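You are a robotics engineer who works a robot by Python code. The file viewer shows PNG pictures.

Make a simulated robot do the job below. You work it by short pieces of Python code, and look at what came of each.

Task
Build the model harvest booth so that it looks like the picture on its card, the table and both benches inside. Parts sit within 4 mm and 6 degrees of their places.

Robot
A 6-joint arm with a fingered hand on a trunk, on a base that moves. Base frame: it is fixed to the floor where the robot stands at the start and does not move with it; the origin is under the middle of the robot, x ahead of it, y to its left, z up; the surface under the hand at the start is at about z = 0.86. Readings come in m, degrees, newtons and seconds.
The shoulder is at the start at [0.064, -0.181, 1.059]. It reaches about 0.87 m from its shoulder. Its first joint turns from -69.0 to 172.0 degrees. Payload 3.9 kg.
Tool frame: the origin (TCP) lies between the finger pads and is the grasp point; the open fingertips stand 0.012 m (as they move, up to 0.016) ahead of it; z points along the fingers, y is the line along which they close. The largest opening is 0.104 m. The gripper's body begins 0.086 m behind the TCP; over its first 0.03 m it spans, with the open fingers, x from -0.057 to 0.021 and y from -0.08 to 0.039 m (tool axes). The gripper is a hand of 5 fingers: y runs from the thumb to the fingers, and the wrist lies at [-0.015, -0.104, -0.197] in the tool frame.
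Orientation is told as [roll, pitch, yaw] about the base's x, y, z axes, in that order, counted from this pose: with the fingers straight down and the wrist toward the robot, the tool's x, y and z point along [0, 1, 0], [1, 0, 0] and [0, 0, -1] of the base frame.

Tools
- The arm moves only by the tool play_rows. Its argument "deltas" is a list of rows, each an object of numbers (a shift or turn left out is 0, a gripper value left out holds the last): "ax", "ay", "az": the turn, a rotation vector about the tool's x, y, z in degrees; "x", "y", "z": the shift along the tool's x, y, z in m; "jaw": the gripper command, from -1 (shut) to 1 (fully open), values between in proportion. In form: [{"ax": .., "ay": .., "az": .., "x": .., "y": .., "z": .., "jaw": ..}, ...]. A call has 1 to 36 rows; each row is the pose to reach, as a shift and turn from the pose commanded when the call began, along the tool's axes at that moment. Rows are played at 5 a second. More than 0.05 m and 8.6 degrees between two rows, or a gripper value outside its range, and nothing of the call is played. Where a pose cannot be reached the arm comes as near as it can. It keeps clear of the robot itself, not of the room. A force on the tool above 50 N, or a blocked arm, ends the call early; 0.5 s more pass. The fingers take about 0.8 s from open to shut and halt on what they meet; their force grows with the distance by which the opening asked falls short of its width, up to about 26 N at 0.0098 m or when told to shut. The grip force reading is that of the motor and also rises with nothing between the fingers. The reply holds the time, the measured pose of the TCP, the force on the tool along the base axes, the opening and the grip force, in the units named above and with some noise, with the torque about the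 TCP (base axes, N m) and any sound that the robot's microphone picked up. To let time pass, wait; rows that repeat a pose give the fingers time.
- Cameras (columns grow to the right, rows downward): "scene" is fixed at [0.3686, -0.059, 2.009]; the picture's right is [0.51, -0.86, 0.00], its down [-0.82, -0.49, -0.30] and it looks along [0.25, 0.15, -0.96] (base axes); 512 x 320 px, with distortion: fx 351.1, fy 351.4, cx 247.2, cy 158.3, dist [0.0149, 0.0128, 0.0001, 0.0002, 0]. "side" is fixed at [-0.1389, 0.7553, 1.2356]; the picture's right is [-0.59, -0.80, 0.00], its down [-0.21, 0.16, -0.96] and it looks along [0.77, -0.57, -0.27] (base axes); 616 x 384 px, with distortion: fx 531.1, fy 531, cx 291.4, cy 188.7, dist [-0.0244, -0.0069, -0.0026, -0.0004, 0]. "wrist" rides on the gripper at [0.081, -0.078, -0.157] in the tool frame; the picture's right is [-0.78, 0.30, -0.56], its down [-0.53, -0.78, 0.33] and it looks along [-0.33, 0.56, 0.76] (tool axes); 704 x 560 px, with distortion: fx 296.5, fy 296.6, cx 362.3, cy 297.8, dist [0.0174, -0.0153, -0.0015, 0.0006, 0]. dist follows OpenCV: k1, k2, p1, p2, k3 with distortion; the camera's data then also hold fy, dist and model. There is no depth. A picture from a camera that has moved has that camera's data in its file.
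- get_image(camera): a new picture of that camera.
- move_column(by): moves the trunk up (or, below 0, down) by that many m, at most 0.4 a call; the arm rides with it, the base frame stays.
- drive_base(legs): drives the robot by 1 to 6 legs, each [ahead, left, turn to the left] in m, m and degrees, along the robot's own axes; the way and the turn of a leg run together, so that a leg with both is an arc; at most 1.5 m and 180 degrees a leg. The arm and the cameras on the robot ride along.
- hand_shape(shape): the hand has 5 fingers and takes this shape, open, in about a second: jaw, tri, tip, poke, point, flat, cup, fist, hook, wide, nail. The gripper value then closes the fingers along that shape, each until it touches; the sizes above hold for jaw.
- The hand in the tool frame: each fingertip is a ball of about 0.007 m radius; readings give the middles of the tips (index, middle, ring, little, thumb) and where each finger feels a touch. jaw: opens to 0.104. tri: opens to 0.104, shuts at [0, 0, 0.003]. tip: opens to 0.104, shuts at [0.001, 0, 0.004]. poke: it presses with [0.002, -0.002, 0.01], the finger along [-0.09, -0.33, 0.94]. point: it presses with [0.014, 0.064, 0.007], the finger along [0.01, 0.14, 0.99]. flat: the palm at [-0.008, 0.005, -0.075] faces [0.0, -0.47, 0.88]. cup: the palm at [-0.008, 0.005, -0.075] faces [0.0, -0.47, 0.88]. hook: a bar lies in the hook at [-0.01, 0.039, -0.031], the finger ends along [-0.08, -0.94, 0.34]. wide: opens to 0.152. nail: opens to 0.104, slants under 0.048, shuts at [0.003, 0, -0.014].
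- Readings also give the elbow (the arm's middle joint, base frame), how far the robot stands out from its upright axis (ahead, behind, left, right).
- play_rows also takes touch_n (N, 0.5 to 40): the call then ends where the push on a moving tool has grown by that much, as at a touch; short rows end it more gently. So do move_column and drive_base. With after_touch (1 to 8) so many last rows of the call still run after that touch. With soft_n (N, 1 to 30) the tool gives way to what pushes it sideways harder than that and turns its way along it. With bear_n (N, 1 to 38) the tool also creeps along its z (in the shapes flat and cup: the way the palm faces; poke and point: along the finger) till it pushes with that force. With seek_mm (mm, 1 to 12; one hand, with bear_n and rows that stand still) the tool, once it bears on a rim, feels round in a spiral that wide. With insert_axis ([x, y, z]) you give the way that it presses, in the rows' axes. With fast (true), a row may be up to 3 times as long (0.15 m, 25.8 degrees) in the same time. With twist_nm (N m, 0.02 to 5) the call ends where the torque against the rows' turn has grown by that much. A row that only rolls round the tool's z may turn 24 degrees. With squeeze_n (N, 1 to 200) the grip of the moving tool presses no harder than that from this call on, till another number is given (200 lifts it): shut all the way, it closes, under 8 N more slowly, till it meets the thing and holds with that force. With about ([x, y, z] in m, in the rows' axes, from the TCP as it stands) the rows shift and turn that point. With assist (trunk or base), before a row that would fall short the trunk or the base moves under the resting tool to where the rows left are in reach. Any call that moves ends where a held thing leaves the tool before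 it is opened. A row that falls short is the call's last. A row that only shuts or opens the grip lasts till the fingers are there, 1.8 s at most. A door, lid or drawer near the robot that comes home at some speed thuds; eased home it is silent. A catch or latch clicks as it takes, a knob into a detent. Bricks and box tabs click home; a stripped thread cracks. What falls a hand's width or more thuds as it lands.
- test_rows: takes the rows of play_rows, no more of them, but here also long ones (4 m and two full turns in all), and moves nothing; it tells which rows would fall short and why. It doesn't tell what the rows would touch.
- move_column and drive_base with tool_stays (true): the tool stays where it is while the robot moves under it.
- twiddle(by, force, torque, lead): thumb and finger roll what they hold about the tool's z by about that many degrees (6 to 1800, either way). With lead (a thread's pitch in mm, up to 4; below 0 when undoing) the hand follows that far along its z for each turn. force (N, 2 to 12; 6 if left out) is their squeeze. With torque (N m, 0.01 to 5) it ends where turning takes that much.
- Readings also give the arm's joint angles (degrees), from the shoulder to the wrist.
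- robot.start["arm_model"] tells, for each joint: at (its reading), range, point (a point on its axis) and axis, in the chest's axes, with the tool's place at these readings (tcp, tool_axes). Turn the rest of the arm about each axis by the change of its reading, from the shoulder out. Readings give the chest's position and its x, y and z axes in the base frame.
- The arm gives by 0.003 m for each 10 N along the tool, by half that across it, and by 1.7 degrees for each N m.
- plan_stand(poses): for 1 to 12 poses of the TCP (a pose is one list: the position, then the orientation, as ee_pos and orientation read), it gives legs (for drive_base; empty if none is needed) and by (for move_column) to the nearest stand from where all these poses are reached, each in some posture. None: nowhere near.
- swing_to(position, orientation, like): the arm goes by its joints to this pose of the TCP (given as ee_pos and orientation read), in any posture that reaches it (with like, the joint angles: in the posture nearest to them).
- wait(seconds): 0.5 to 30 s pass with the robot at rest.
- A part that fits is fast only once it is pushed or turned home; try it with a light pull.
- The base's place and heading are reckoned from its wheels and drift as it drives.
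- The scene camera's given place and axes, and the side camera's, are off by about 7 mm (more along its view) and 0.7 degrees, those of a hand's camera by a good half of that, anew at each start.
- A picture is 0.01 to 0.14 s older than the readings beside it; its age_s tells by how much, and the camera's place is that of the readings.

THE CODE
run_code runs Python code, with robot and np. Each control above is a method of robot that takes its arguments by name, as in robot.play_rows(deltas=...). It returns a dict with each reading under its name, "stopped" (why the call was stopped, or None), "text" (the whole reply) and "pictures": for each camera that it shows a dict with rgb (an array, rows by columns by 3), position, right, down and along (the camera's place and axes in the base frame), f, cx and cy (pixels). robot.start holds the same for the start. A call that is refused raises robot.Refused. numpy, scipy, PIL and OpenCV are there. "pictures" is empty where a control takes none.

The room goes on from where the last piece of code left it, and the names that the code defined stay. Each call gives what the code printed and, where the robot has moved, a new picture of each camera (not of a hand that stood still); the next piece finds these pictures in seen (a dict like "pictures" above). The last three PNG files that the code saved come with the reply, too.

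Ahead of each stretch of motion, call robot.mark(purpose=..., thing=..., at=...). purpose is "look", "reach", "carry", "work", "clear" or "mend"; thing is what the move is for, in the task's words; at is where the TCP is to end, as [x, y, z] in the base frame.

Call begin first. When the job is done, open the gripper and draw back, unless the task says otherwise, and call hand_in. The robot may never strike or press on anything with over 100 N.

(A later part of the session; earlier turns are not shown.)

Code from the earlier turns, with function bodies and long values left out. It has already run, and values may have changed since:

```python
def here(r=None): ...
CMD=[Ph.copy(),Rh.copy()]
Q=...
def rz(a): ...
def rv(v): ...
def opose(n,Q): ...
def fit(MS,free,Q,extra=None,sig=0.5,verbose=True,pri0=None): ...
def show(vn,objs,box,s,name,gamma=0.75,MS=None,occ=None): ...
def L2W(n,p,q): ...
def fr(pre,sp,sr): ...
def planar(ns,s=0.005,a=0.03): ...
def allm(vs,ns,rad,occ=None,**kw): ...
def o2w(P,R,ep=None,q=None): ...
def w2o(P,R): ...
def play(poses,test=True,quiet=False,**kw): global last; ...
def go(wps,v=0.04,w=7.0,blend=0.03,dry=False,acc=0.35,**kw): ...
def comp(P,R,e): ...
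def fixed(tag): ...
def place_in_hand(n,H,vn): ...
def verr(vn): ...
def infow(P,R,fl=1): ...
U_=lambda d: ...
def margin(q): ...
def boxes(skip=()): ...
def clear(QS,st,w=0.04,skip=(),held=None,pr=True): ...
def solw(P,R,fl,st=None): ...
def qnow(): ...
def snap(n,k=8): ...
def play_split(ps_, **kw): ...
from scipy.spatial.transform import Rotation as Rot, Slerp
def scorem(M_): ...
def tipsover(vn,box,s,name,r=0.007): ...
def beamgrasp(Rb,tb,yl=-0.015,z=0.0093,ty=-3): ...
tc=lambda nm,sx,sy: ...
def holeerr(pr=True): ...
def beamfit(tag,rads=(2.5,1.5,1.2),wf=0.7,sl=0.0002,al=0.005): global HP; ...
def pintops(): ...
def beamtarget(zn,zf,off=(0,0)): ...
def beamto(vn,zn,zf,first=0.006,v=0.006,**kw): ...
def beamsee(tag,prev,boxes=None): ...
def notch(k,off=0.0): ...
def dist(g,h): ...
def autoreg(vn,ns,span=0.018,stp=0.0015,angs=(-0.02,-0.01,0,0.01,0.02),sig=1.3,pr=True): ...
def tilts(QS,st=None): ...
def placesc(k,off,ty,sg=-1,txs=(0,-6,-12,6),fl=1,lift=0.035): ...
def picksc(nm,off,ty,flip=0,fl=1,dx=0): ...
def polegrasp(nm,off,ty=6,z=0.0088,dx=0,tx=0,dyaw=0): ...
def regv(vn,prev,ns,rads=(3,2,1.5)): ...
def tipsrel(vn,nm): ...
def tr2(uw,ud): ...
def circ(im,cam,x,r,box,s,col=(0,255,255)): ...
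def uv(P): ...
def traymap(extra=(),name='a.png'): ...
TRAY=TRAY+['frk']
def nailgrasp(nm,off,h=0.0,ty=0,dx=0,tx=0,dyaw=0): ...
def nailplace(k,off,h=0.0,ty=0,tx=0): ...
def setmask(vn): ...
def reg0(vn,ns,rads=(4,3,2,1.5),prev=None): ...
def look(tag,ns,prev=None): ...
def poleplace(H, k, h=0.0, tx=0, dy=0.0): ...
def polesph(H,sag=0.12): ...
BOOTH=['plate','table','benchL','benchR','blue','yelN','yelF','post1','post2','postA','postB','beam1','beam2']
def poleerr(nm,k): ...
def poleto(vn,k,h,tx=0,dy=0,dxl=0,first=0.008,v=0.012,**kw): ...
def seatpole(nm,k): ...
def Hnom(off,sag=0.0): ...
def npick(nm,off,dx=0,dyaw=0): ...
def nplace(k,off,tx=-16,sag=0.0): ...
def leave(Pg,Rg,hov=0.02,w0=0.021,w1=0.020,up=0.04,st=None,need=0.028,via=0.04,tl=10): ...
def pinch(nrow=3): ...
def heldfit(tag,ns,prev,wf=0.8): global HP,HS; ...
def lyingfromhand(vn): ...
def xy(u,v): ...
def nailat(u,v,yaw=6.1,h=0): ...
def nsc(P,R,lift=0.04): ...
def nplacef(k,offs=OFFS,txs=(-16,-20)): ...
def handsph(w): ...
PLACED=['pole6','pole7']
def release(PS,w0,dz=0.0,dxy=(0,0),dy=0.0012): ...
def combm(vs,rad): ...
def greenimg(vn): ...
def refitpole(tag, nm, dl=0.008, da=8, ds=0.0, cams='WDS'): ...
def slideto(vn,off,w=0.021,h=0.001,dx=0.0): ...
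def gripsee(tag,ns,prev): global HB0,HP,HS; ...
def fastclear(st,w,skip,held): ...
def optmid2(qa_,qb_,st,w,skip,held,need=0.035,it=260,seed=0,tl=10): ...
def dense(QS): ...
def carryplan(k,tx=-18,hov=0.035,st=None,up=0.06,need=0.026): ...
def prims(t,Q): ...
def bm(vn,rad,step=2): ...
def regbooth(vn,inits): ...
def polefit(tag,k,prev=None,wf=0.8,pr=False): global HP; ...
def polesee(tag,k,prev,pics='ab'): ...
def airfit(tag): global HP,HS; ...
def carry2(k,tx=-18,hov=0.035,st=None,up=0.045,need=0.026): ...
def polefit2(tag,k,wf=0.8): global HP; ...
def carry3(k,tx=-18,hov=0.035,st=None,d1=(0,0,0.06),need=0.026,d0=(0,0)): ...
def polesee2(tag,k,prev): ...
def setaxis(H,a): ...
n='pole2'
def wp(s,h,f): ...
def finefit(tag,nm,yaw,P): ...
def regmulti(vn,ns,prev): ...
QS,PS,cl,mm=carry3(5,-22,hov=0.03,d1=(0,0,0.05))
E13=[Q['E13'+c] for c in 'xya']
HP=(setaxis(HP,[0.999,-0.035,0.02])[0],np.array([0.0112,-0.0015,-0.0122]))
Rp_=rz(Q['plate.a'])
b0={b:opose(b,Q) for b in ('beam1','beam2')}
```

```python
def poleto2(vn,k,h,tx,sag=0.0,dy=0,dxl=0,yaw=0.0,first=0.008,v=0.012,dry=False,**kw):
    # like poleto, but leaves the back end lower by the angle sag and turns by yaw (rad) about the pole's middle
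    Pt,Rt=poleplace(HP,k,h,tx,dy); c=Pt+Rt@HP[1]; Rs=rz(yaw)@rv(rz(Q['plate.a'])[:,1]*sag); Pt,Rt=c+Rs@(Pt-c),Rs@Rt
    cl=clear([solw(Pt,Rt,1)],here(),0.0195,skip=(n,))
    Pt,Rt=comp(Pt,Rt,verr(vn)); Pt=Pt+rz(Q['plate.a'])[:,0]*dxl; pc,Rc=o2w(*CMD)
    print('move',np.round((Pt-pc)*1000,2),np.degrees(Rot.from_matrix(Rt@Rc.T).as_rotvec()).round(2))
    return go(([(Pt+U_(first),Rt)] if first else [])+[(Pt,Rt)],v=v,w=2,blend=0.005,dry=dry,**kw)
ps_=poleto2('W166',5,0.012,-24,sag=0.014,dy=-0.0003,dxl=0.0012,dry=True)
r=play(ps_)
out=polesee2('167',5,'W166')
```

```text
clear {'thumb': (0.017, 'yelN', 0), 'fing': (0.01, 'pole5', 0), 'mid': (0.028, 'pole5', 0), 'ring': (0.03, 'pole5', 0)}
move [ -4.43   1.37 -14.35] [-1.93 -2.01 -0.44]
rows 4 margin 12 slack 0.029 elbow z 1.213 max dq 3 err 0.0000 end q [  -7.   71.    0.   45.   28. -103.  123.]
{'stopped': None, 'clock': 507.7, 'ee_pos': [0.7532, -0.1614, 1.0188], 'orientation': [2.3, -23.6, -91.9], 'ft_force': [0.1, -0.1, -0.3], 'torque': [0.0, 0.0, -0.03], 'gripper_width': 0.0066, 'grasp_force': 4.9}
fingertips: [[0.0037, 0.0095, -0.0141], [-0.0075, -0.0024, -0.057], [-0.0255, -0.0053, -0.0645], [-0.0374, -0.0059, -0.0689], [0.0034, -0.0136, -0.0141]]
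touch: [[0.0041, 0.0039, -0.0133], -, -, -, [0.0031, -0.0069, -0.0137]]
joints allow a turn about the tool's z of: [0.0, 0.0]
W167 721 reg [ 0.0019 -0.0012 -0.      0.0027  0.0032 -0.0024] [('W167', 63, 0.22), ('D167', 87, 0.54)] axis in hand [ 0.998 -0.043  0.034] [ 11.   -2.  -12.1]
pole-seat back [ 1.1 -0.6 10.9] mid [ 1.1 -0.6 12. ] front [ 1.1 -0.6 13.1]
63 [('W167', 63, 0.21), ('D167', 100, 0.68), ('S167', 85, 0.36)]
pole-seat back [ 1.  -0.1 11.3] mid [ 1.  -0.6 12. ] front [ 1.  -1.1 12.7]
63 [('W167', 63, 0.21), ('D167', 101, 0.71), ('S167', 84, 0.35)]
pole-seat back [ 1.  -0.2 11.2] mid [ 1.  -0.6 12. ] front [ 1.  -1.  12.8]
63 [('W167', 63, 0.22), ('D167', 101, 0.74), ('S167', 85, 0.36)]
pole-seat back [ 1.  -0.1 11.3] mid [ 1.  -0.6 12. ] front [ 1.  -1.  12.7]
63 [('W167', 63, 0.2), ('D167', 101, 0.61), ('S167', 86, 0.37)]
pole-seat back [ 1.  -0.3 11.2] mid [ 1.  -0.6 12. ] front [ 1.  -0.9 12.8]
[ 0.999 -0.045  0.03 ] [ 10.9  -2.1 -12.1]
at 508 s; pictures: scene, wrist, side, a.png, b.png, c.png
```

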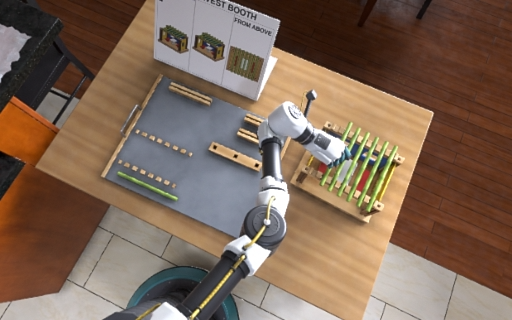

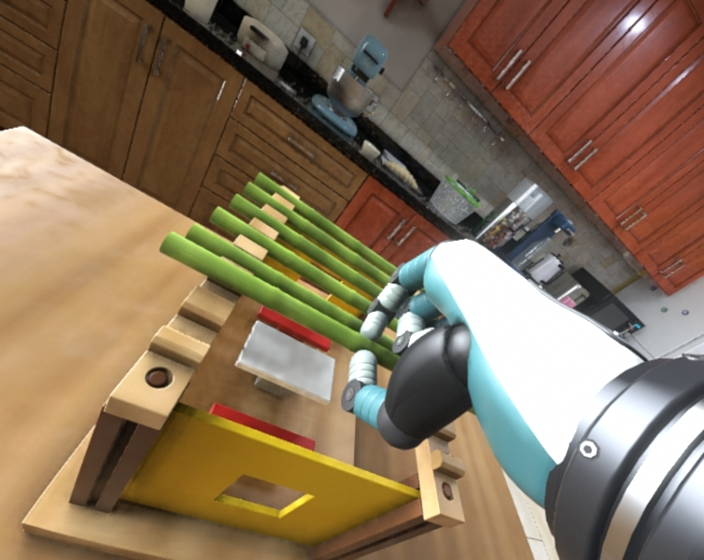

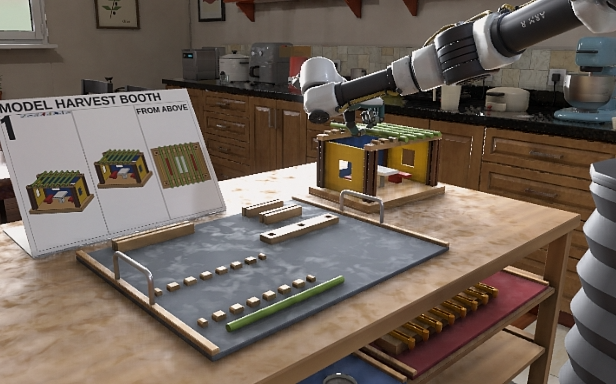

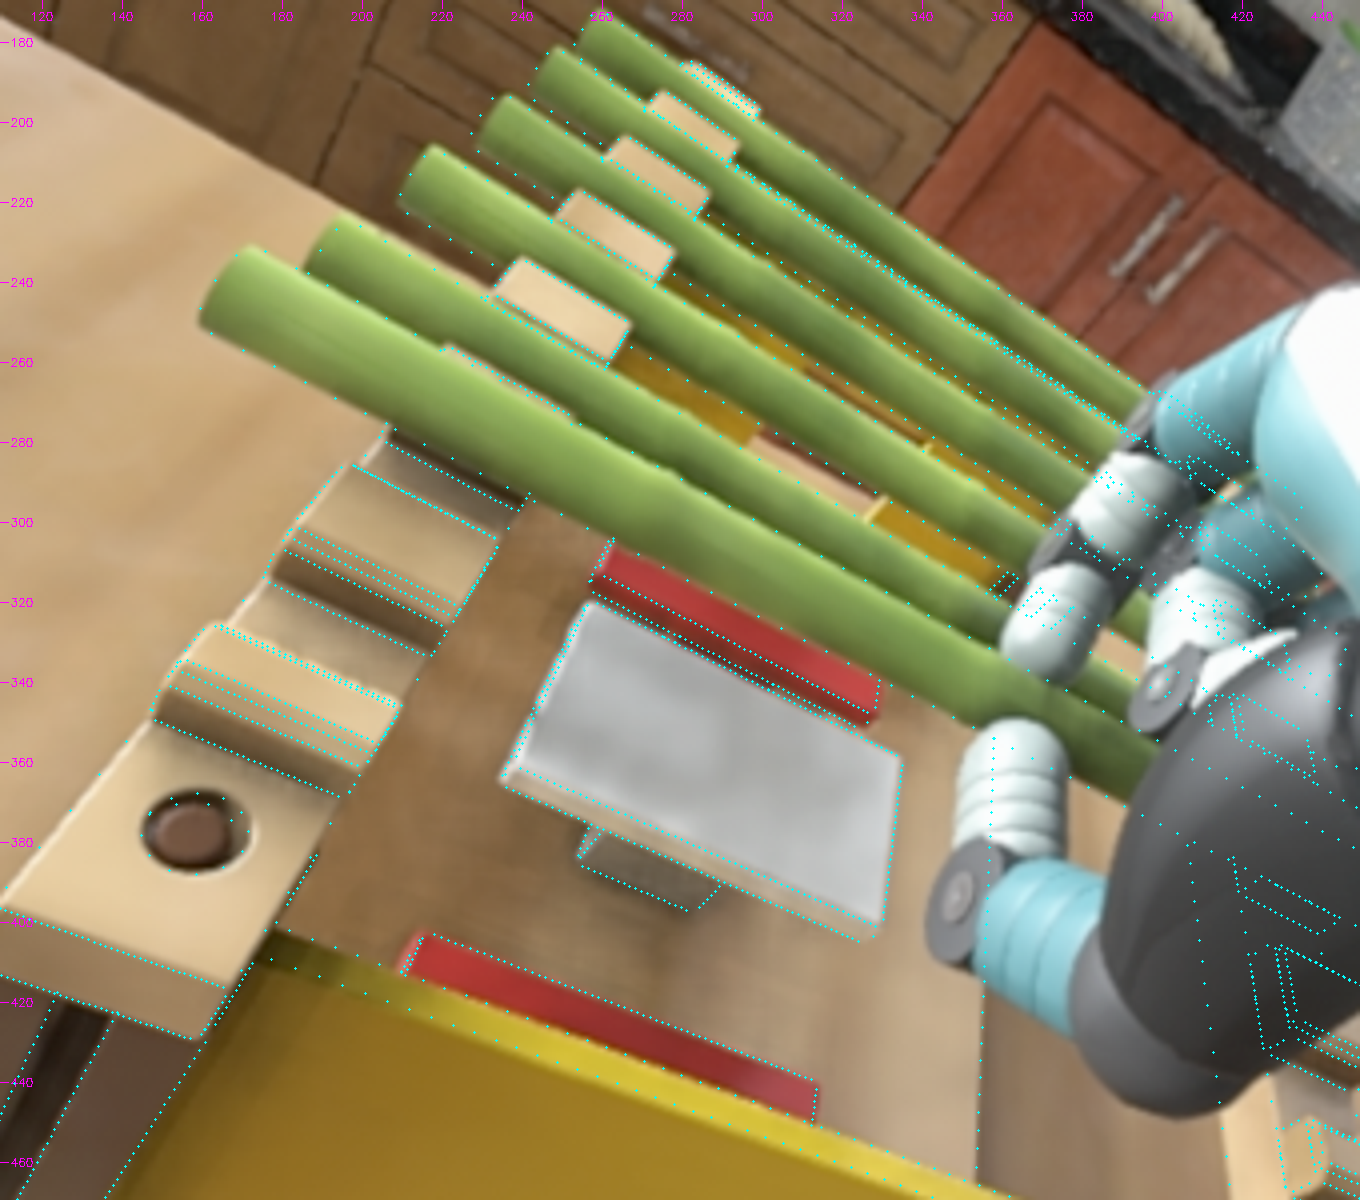

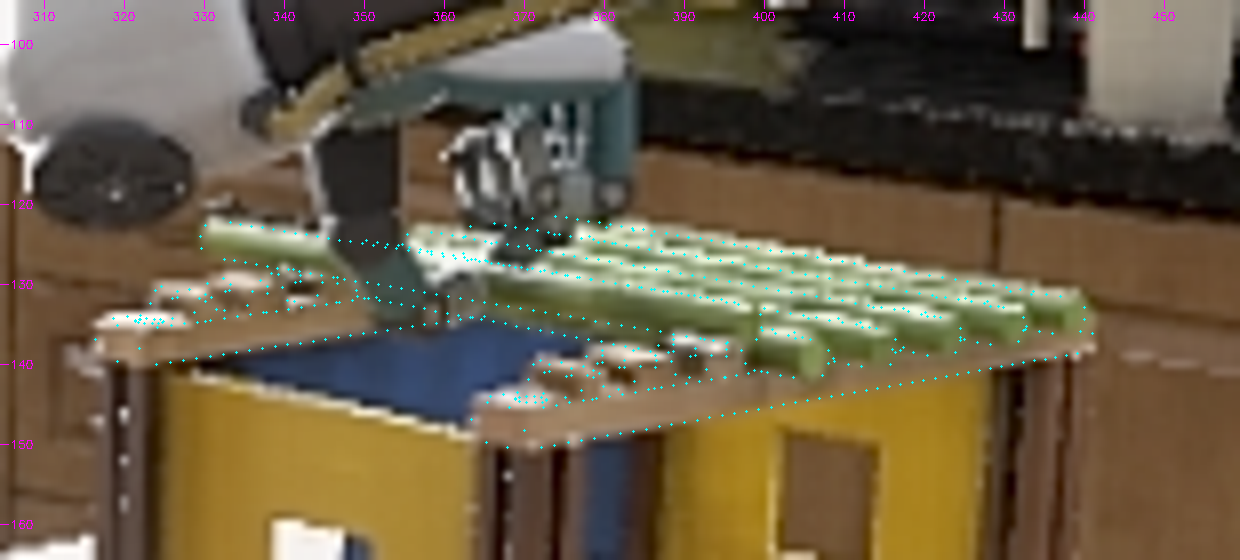

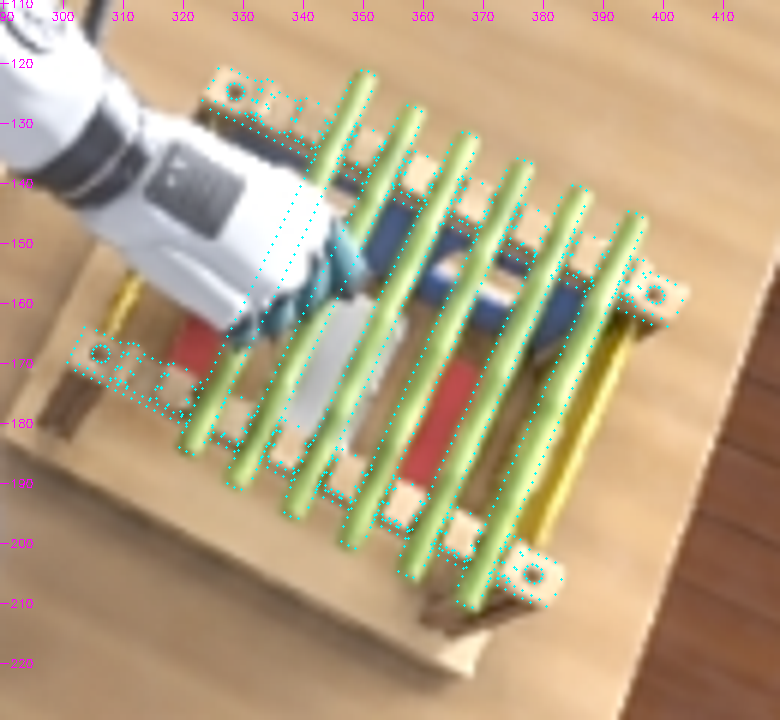

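```python
r=poleto2('W167',5,0.0016,-24,sag=0.008,dy=-0.0003,yaw=-0.005,dxl=-0.0003,first=0.007,v=0.004,touch_n=2)
out=polesee2('168',5,'W167')
```

```text
clear {'thumb': (0.009, 'yelN', 0), 'fing': (0.003, 'pole5', 0), 'mid': (0.018, 'pole5', 0), 'ring': (0.02, 'pole5', 0)}
move [ -1.36   0.26 -10.37] [-0.45 -0.17 -0.51]
rows 5 margin 12 slack 0.022 elbow z 1.197 max dq 3 err 0.0000 end q [  -1.   68.    0.   41.   21. -102.  121.]
{'stopped': None, 'clock': 509.1, 'ee_pos': [0.7506, -0.1612, 1.008], 'orientation': [2.7, -24.5, -92.6], 'ft_force': [0.0, 0.1, 0.1], 'torque': [0.02, -0.01, 0.02], 'gripper_width': 0.0066, 'grasp_force': 4.5}
fingertips: [[0.0037, 0.0095, -0.0141], [-0.0075, -0.0024, -0.057], [-0.0255, -0.0053, -0.0645], [-0.0374, -0.0059, -0.0689], [0.0034, -0.0136, -0.0141]]
touch: [[0.0039, 0.0046, -0.0128], -, -, -, [0.0032, -0.0071, -0.0138]]
joints allow a turn about the tool's z of: [0.0, 0.0]
W168 657 reg [ 0.0017 -0.0026 -0.0006  0.0022  0.0011 -0.0016] [('W168', 60, 0.22), ('D168', 79, 0.36)] axis in hand [ 0.999 -0.045  0.03 ] [ 10.9  -2.  -12. ]
pole-seat back [-0.8 -0.2  1.8] mid [-0.8  0.3  2.2] front [-0.8  0.8  2.6]
61 [('W168', 60, 0.21), ('D168', 94, 0.45), ('S168', 88, 0.35)]
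pole-seat back [-0.8 -0.2  1.9] mid [-0.8  0.3  2.2] front [-0.8  0.8  2.6]
61 [('W168', 60, 0.21), ('D168', 94, 0.45), ('S168', 88, 0.35)]
pole-seat back [-0.8 -0.2  1.9] mid [-0.8  0.3  2.2] front [-0.8  0.8  2.6]
61 [('W168', 60, 0.22), ('D168', 93, 0.45), ('S168', 88, 0.35)]
pole-seat back [-0.8 -0.1  1.9] mid [-0.8  0.3  2.2] front [-0.8  0.8  2.6]
61 [('W168', 60, 0.22), ('D168', 93, 0.45), ('S168', 88, 0.35)]
pole-seat back [-0.8 -0.1  1.9] mid [-0.8  0.3  2.2] front [-0.8  0.8  2.6]
[ 0.999 -0.045  0.029] [ 10.9  -2.  -12.1]
at 509 s; pictures: scene, wrist, side, a.png, b.png, c.png
```

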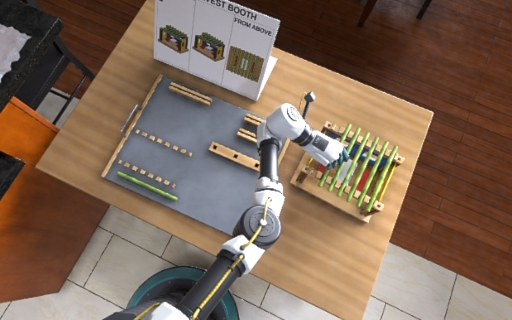

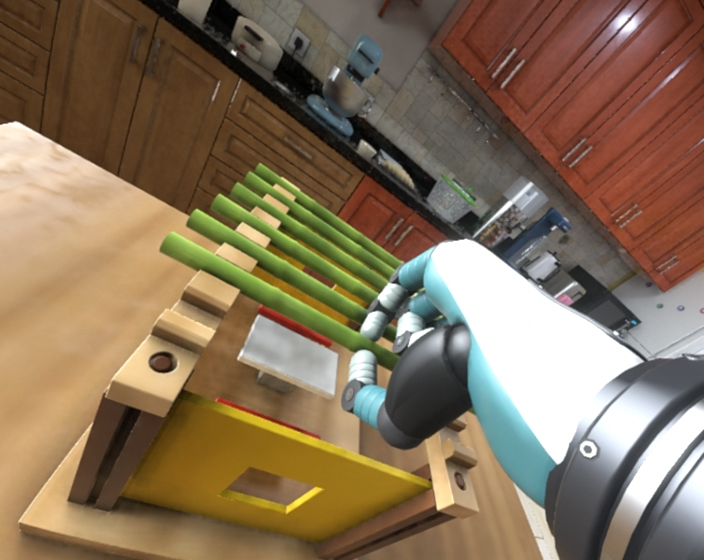

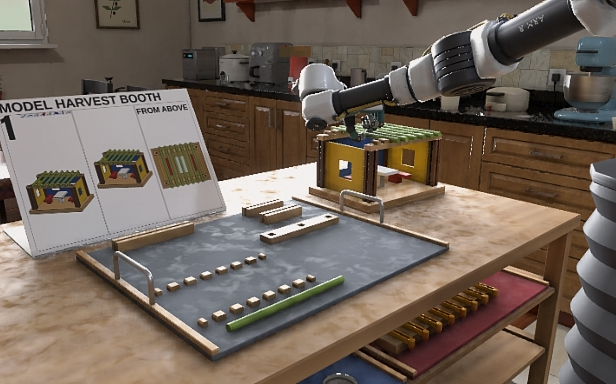

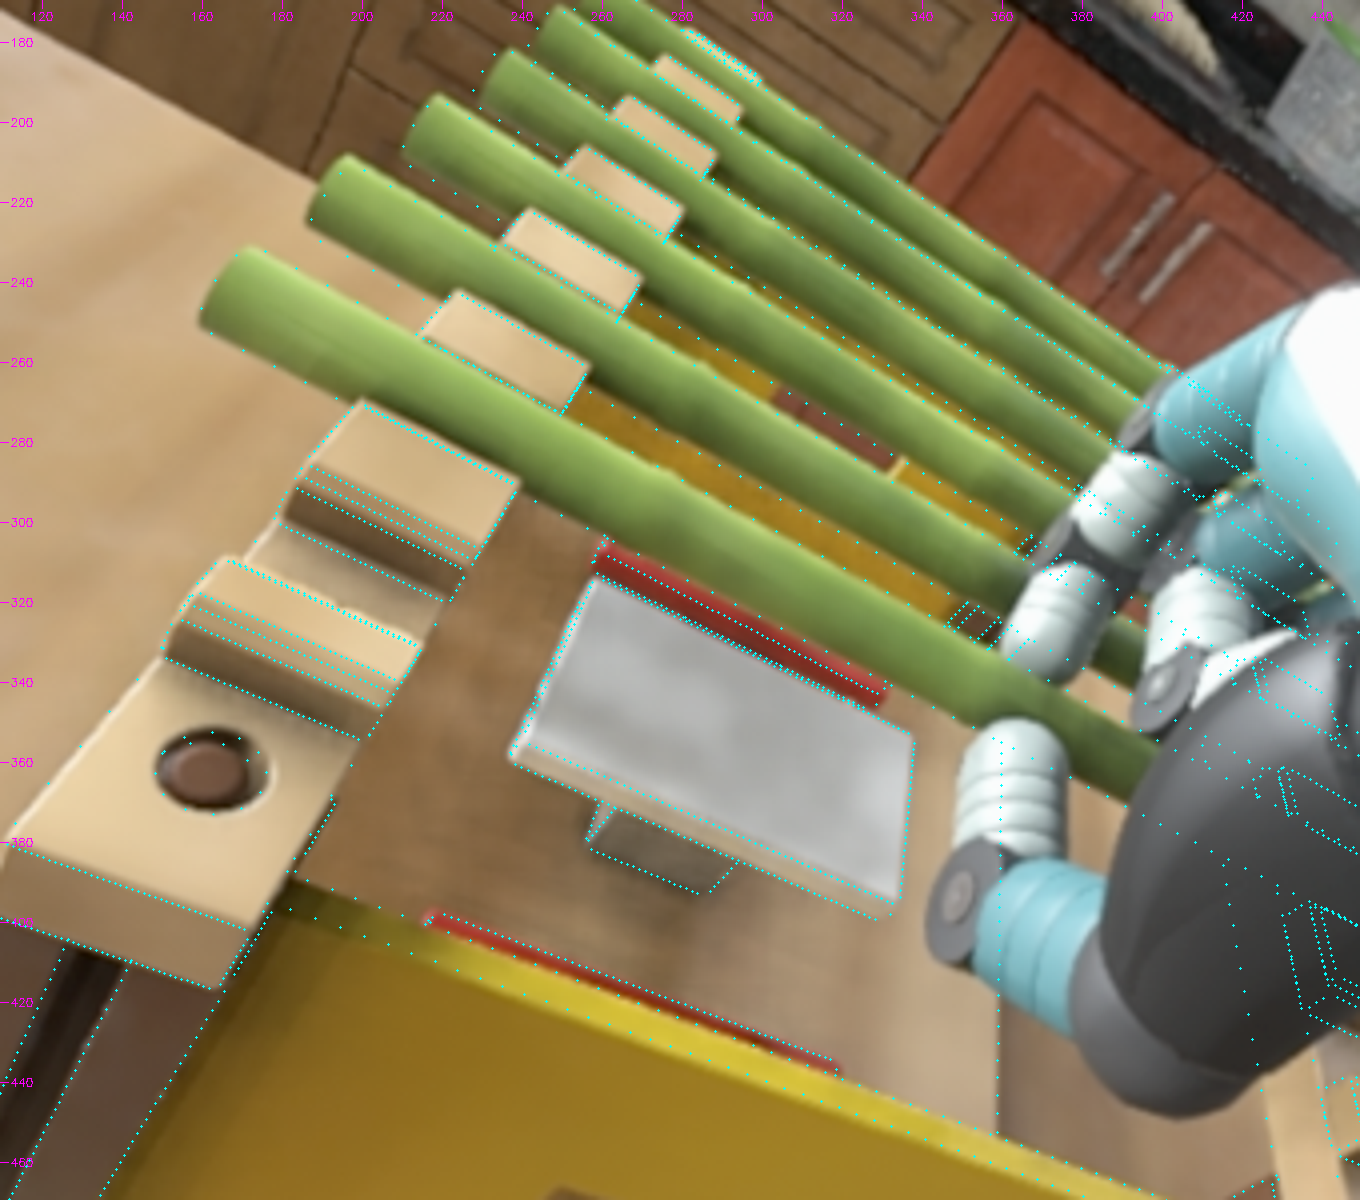

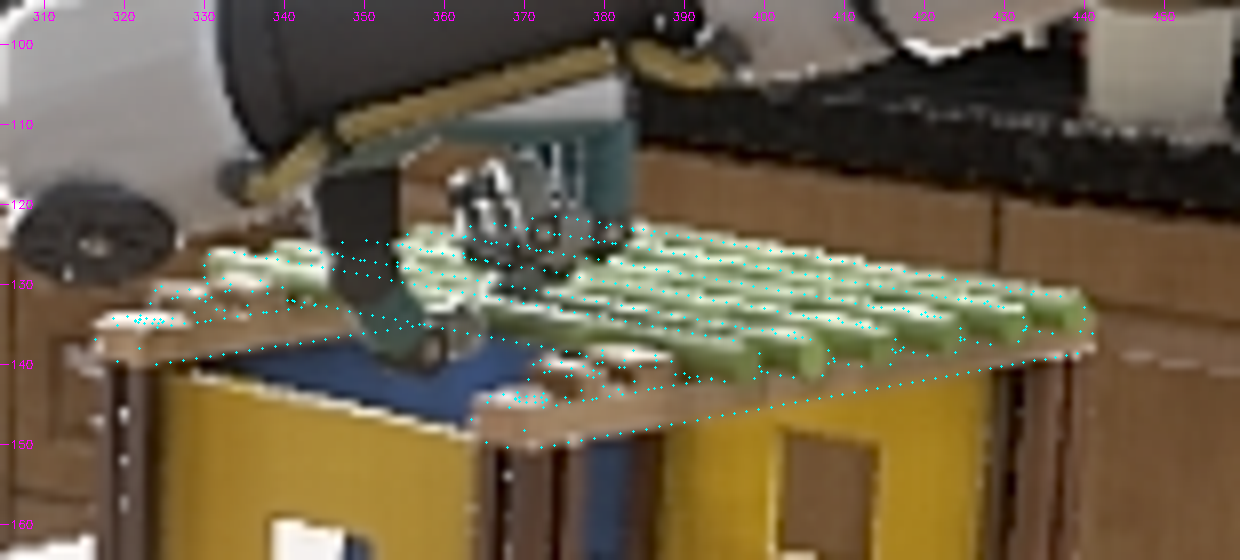

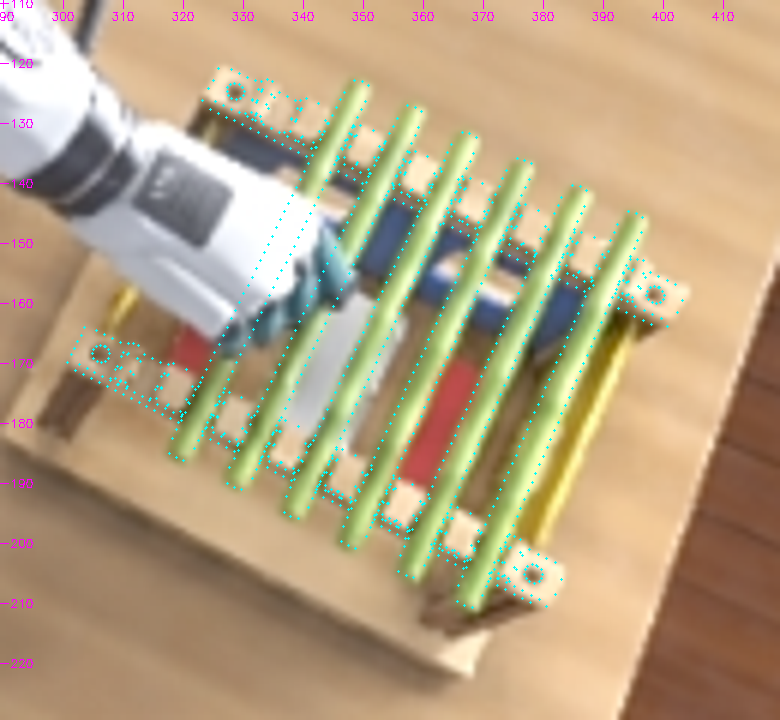

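```python
seatpole('pole2',5); PLACED.append('pole2'); TRAY.remove('pole2')
E13B=[Q['E13'+c] for c in 'xya']; e=verr('W168'); print(e[0]*1000)
print('wall top',L2W('yelN',(0,0,0),Q),[ (a,t_.round(4),h.round(4)) for a,R_,t_,h in zip(*boxes(())) if a=='yelN'],notch(6))
for off in (-0.004,):
    for tx in (-8,-11,-14,-17,-20):
        H=(setaxis(Hnom(off),[1,-0.035,0.015])[0],np.array([0.0035-off,-0.002,-0.012]))
        Pt,Rt=poleplace(H,6,0.001,tx); q=solw(Pt,Rt,1); print(tx,infow(*comp(Pt,Rt,e)),'|',infow(*comp(Pt+U_(0.025),Rt,e)))
        if q is not None:
            for w_ in (0.007,0.016,0.0195): print('    ',w_,{k_:v[:2] for k_,v in clear([q],here(),w_,skip=('pole1',),pr=False).items() if v[0]<0.015})
```

```text
[ 5.5256  0.5523 -2.3465]
wall top [ 0.7674 -0.0789  0.8795] [('yelN', array([ 0.7674, -0.0789,  0.9389]), array([0.0017, 0.0737, 0.0594]))] [ 0.7682 -0.1038  1.0164]
-8 None | None
     0.007 {'thumb': (0.013, 'yelN'), 'fing': (-0.001, 'pole2'), 'mid': (0.011, 'pole2'), 'ring': (0.013, 'pole2')}
     0.016 {'thumb': (0.013, 'yelN'), 'fing': (-0.003, 'pole2'), 'mid': (0.011, 'pole2'), 'ring': (0.013, 'pole2')}
     0.0195 {'thumb': (0.013, 'yelN'), 'fing': (-0.003, 'pole2'), 'mid': (0.011, 'pole2'), 'ring': (0.013, 'pole2')}
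-11 q [-20.  79.   0.  52.  55. -97. 129.] m 18 slack 0.041 elbow [ 0.44 -0.08  1.26] | None
     0.007 {'thumb': (0.012, 'yelN'), 'fing': (0.0, 'pole2'), 'mid': (0.012, 'pole2'), 'ring': (0.014, 'pole2')}
     0.016 {'thumb': (0.011, 'yelN'), 'fing': (-0.001, 'pole2'), 'mid': (0.012, 'pole2'), 'ring': (0.014, 'pole2')}
     0.0195 {'thumb': (0.011, 'yelN'), 'fing': (-0.002, 'pole2'), 'mid': (0.012, 'pole2'), 'ring': (0.014, 'pole2')}
-14 q [  -7.   73.    0.   48.   39. -101.  124.] m 13 slack 0.033 elbow [ 0.44 -0.07  1.22] | None
     0.007 {'thumb': (0.01, 'yelN'), 'fing': (0.002, 'pole2'), 'mid': (0.013, 'pole2')}
     0.016 {'thumb': (0.01, 'yelN'), 'fing': (-0.0, 'pole2'), 'mid': (0.013, 'pole2')}
     0.0195 {'thumb': (0.01, 'yelN'), 'fing': (-0.001, 'pole2'), 'mid': (0.013, 'pole2')}
-17 q [   1.   69.    0.   43.   27. -103.  120.] m 12 slack 0.026 elbow [ 0.43 -0.05  1.21] | q [ -11.   77.    0.   51.   42. -104.  126.] m 11 slack 0.039 elbow [ 0.44 -0.07  1.24]
     0.007 {'thumb': (0.009, 'yelN'), 'fing': (0.003, 'pole2')}
     0.016 {'thumb': (0.009, 'yelN'), 'fing': (0.001, 'pole2')}
     0.0195 {'thumb': (0.008, 'yelN'), 'fing': (0.001, 'pole2')}
-20 q [   8.   66.    0.   39.   17. -103.  117.] m 12 slack 0.019 elbow [ 0.43 -0.04  1.19] | q [  -1.   71.    0.   46.   28. -106.  121.] m 8 slack 0.030 elbow [ 0.44 -0.06  1.22]
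     0.007 {'thumb': (0.007, 'yelN'), 'fing': (0.004, 'pole2')}
     0.016 {'thumb': (0.007, 'yelN'), 'fing': (0.002, 'pole2')}
     0.0195 {'thumb': (0.007, 'yelN'), 'fing': (0.001, 'pole2')}
at 509 s; pictures: none, as the robot has not moved
```

```python
Pg,Rg=nailgrasp('pole1',-0.005,dx=-0.0015); Pg=Pg+[0,-0.003,0]
QS,PS,cl,mm=leave(Pg,Rg,hov=0.02,w0=0.019,up=0.03,via=0.035)
print(np.array(QS).round(0)); print([round(margin(q)) for q in QS])
```

```text
mid [ 0.69   0.037  8.898  9.438 24.388]
  clear {'thumb': (0.025, 'yelN', 0), 'fing': (0.026, 'yelN', 1), 'mid': (0.036, 'pole2', 0), 'ring': (0.035, 'beam2', 1)}
rows 20 margin 9 slack 0.025 elbow z 0.998 max dq 10 err 0.0000 end q [  2.   8.   0. 103. -26. -90.  65.]
[24. 24. 21. 18. 15. 13. 11. 10. 10. 10. 10. 10.  9.  8.  7.  5.  3.  1.  0.  0.]
[[  -4.   69.    0.   43.   25. -103.  122.]
 [ -11.   73.    0.   47.   33. -103.  125.]
 [ -15.   76.    0.   54.   39. -104.  125.]
 [ -14.   75.    0.   58.   40. -104.  122.]
 [ -11.   74.    0.   62.   40. -104.  119.]
 [  -9.   73.    0.   66.   40. -104.  116.]
 [  -6.   71.    0.   70.   39. -104.  112.]
 [  -4.   69.    0.   74.   37. -104.  109.]
 [  -3.   66.    0.   78.   35. -104.  105.]
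 [  -1.   63.    0.   82.   32. -104.  101.]
 [   0.   60.    0.   86.   29. -104.   98.]
 [   1.   55.    0.   91.   25. -103.   94.]
 [   2.   50.    0.   95.   19. -103.   89.]
 [   2.   44.    0.   99.   13. -102.   85.]
 [   2.   37.    0.  102.    5. -102.   80.]
 [   1.   29.    0.  105.   -4. -100.   75.]
 [   2.   19.    0.  107.  -14.  -99.   70.]
 [   3.   11.    0.  107.  -23.  -96.   64.]
 [   2.    8.    0.  105.  -26.  -92.   64.]
 [   2.    8.    0.  103.  -26.  -90.   65.]]
[12, 12, 11, 11, 11, 11, 11, 11, 11, 11, 11, 12, 12, 13, 13, 15, 16, 12, 9, 9]
at 509 s; pictures: none, as the robot has not moved
```

```python
robot.mark(purpose='clear',thing='green pole in sixth notch',at=list(map(float,PS[-1][0])))
r=release(PS,0.019,dz=0.0012)
n='pole1'
for c,v in zip('xya',E13): Q['E13'+c]=v
snap('W169'); fixed('169'); setmask('W169'); regmulti('W169',TRAY,'W162'); refitpole('169',n,dl=0.003,da=2,ds=0.004); tipsrel('W169',n)
show('W169',TRAY,(100,120,560,500),3,'a.png')
show('D169',['beam1','beam2']+PLACED,(305,95,460,165),8,'b.png')
show('S169',['beam1','beam2']+PLACED,(290,110,420,230),6,'c.png')
```

```text
None 0.0194 None [-0.4, 0.3, -0.4]
{'stopped': None, 'clock': 516.4, 'ee_pos': [0.4222, 0.3236, 0.8805], 'orientation': [0.1, 0.3, 4.2], 'ft_force': [-0.1, -0.4, 0.2], 'torque': [0.04, 0.0, 0.0], 'gripper_width': 0.0193, 'grasp_force': 0.1}
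fingertips: [[0.0026, 0.0171, -0.0129], [-0.0079, -0.0048, -0.0471], [-0.0254, -0.0074, -0.0551], [-0.036, -0.0083, -0.0619], [0.0028, -0.018, -0.015]]
joints allow a turn about the tool's z of: [50.0, -170.0]
616 [ 0.     -0.0002  0.     -0.0003 -0.0014 -0.0011]
561 [ 0.0001 -0.0024  0.0005  0.0006 -0.0005  0.001 ]
558 [ 0.0001 -0.0025  0.0003  0.0006 -0.001   0.0011]
562 [ 0.0001 -0.0024  0.0005  0.0006 -0.0005  0.001 ]
534 [-0.0002  0.002   0.0005 -0.0014 -0.0005 -0.0036]
616 [ 0.     -0.0002 -0.0001 -0.0003 -0.0017 -0.0012]
pole1 [0.4139 0.3487 0.8736] [0.   0.   5.89]
   uv [0.4486 0.3028]
[[17.0, -7.2, 26.4], [-4.9, -17.6, 60.7], [-18.1, -6.8, 28.7]]
at 516 s; pictures: scene, wrist, side, a.png, b.png, c.png
```

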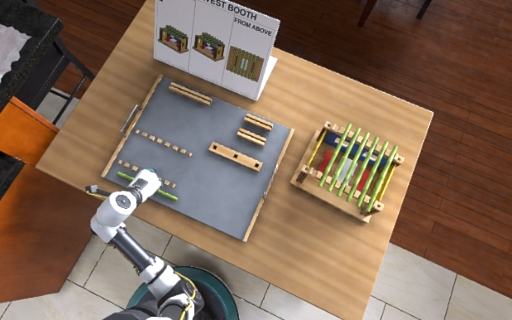

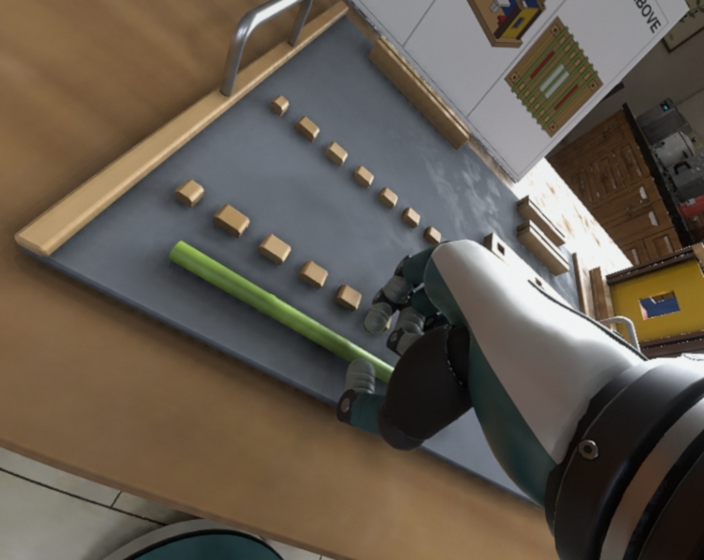

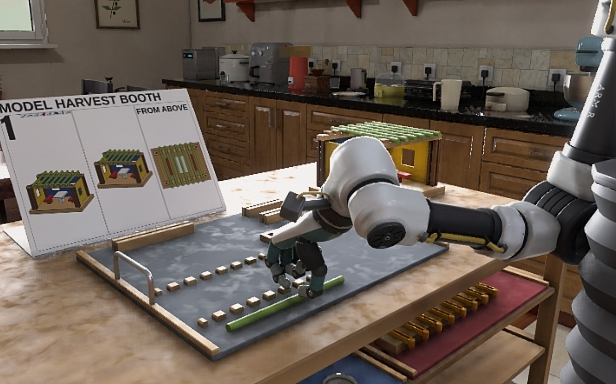

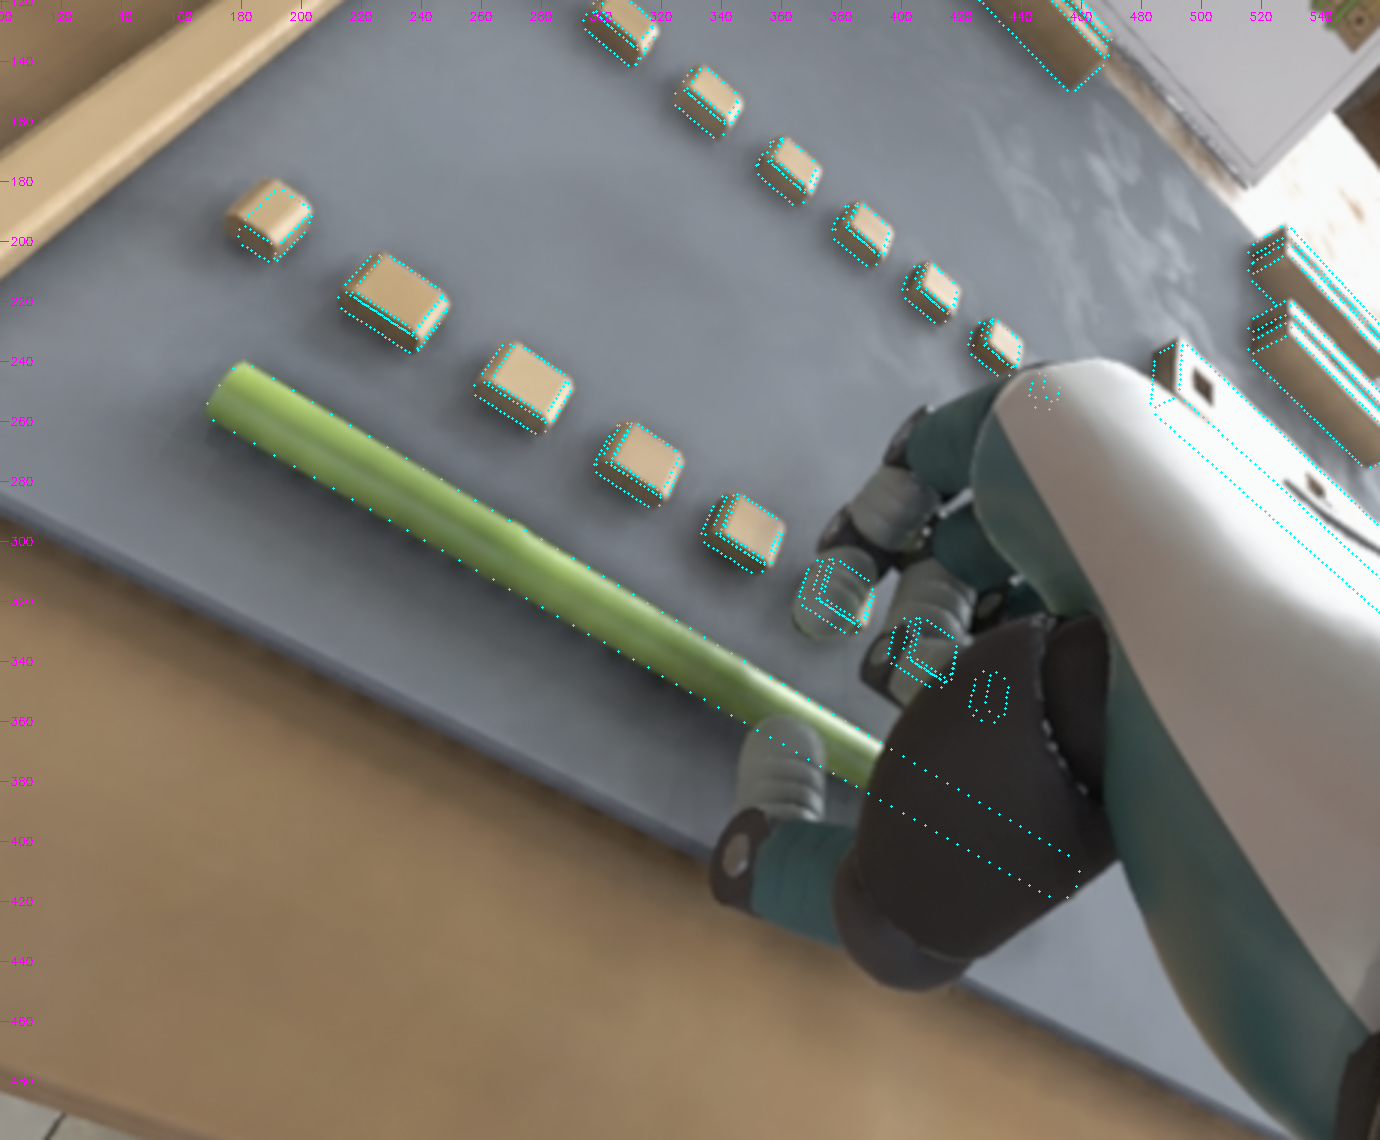

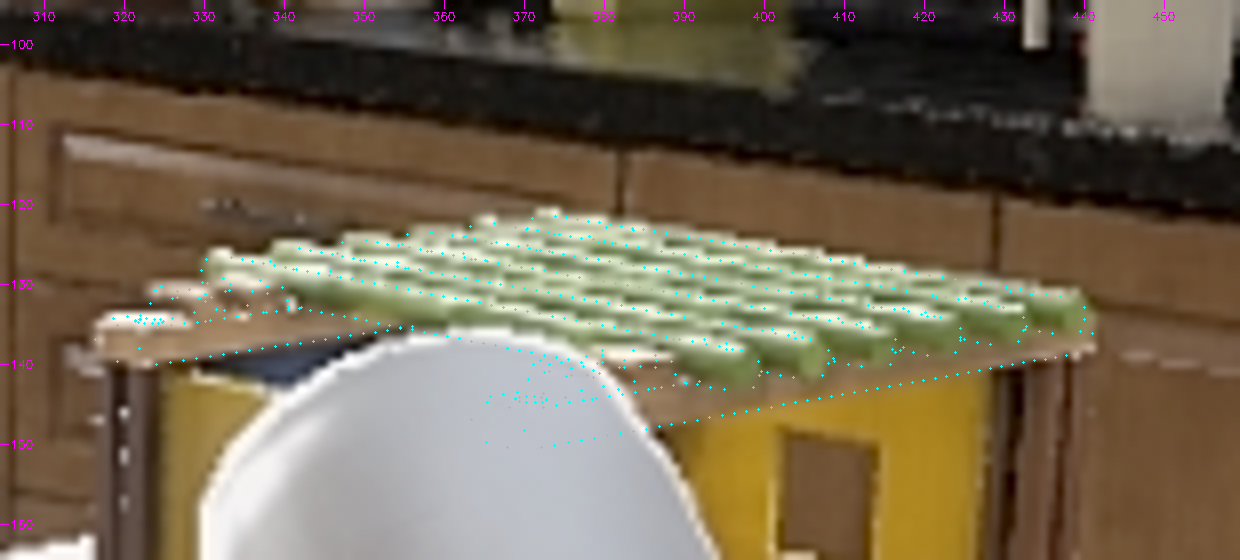

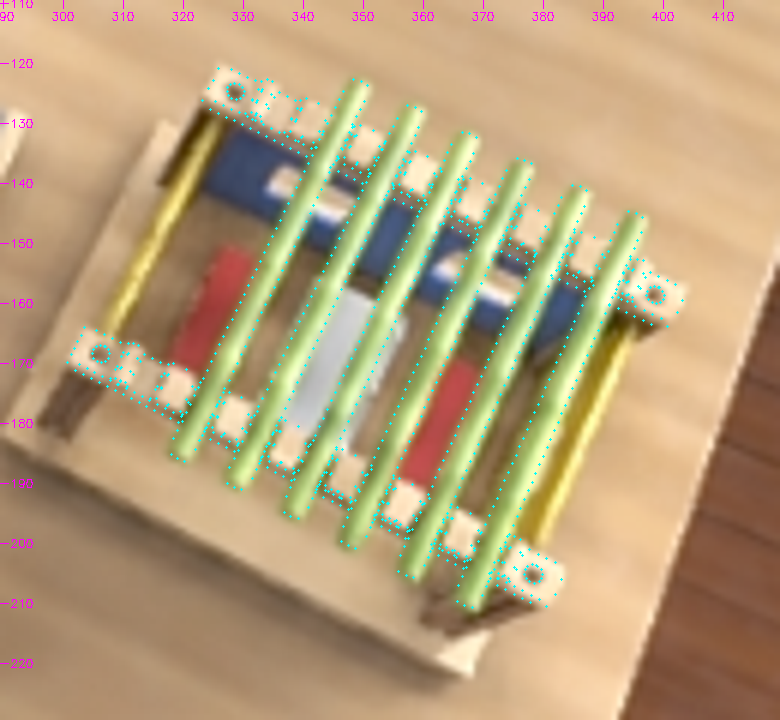

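```python
res_=[]
for off in (-0.010,-0.008,-0.007,-0.006,-0.005,-0.004):
    Pg,Rg=nailgrasp(n,off,dx=-0.0015); c_=clear([solw(Pg,Rg,1)],here(),0.019,skip=('tray','tabletop',n),pr=False); res_.append((c_['fing'][0],off))
print(res_)
e=verr('W169'); Pc,Rc=comp(*nailgrasp(n,-0.007,dx=-0.0015),e); p0,R_=o2w(*CMD); print((Pc-p0)*1000,infow(Pc,Rc))
robot.mark(purpose='reach',thing='last green pole',at=list(map(float,w2o(Pc,Rc)[0])))
r=go([(Pc+U_(0.014),Rc),(Pc+U_(0.001),Rc)],v=0.005,blend=0.003,touch_n=2.5)
t=r.get('touch') or [None]*5
if all(x is None for x in t[1:4]) and abs(r['ee_pos'][2]-w2o(Pc,Rc)[0][2])<0.004 and (t[0] is None or t[0][1]<0.02):
    r=pinch()
snap('W170'); fixed('170'); setmask('W170'); regmulti('W170',[x for x in TRAY if x!=n],'W169'); refitpole('170',n,dl=0.005,da=3,ds=0.002); tipsrel('W170',n); show('W170',TRAY,(150,200,490,450),4,'a.png')
```

```text
[(0.001, -0.01), (0.002, -0.008), (0.003, -0.007), (0.002, -0.006), (0.001, -0.005), (0.001, -0.004)]
[ -1.259   -0.4386 -21.108 ] q [  0.   8.   0. 100. -27. -86.  67.] m 7 slack 0.185 elbow [0.18 0.03 1.  ]
rows 6 margin 8 slack 0.185 elbow z 0.996 max dq 1 err 0.0000 end q [  0.   8.   0. 101. -27. -86.  67.]
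{'stopped': "stopped in row 6: the force on the tool changed by as much as was asked; the commanded pose now lies on the row's line, as far along as the tool got", 'clock': 518.6, 'ee_pos': [0.4212, 0.3231, 0.8615], 'orientation': [-0.2, -0.3, 4.8], 'ft_force': [0.7, 1.6, 1.9], 'torque': [-0.03, -0.04, 0.08], 'gripper_width': 0.0197, 'grasp_force': 0.0}
fingertips: [[0.0027, 0.0168, -0.0148], [-0.0079, -0.0048, -0.0471], [-0.0254, -0.0074, -0.0551], [-0.036, -0.0083, -0.0619], [0.0028, -0.018, -0.015]]
touch: [[-0.0038, 0.0337, -0.015], -, -, -, -]
joints allow a turn about the tool's z of: [50.0, -180.0]
stopped in row 6: the force on the tool changed by as much as was asked; the commanded pose now lies on the row's line, as far along as the tool got
497 [-0.0004  0.0006  0.0012 -0.0024 -0.0007 -0.0055]
581 [ 0.0001 -0.0015  0.0002 -0.0013 -0.0024 -0.0029]
550 [ 0.0003 -0.0016 -0.0002 -0.0016 -0.0033 -0.0035]
581 [ 0.0001 -0.0015  0.0002 -0.0013 -0.0024 -0.003 ]
465 [-0.0002  0.0001  0.0007 -0.0007 -0.0016 -0.0016]
474 [-0.0025  0.0001  0.0025 -0.0015  0.0008 -0.0029]
pole1 [0.414  0.3487 0.8736] [0.   0.   5.83]
   uv [0.4487 0.3028]
[[15.5, -6.3, 8.6], [-6.3, -16.9, 40.8], [-19.3, -6.4, 8.5]]
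at 519 s; pictures: scene, wrist, side, a.png
```

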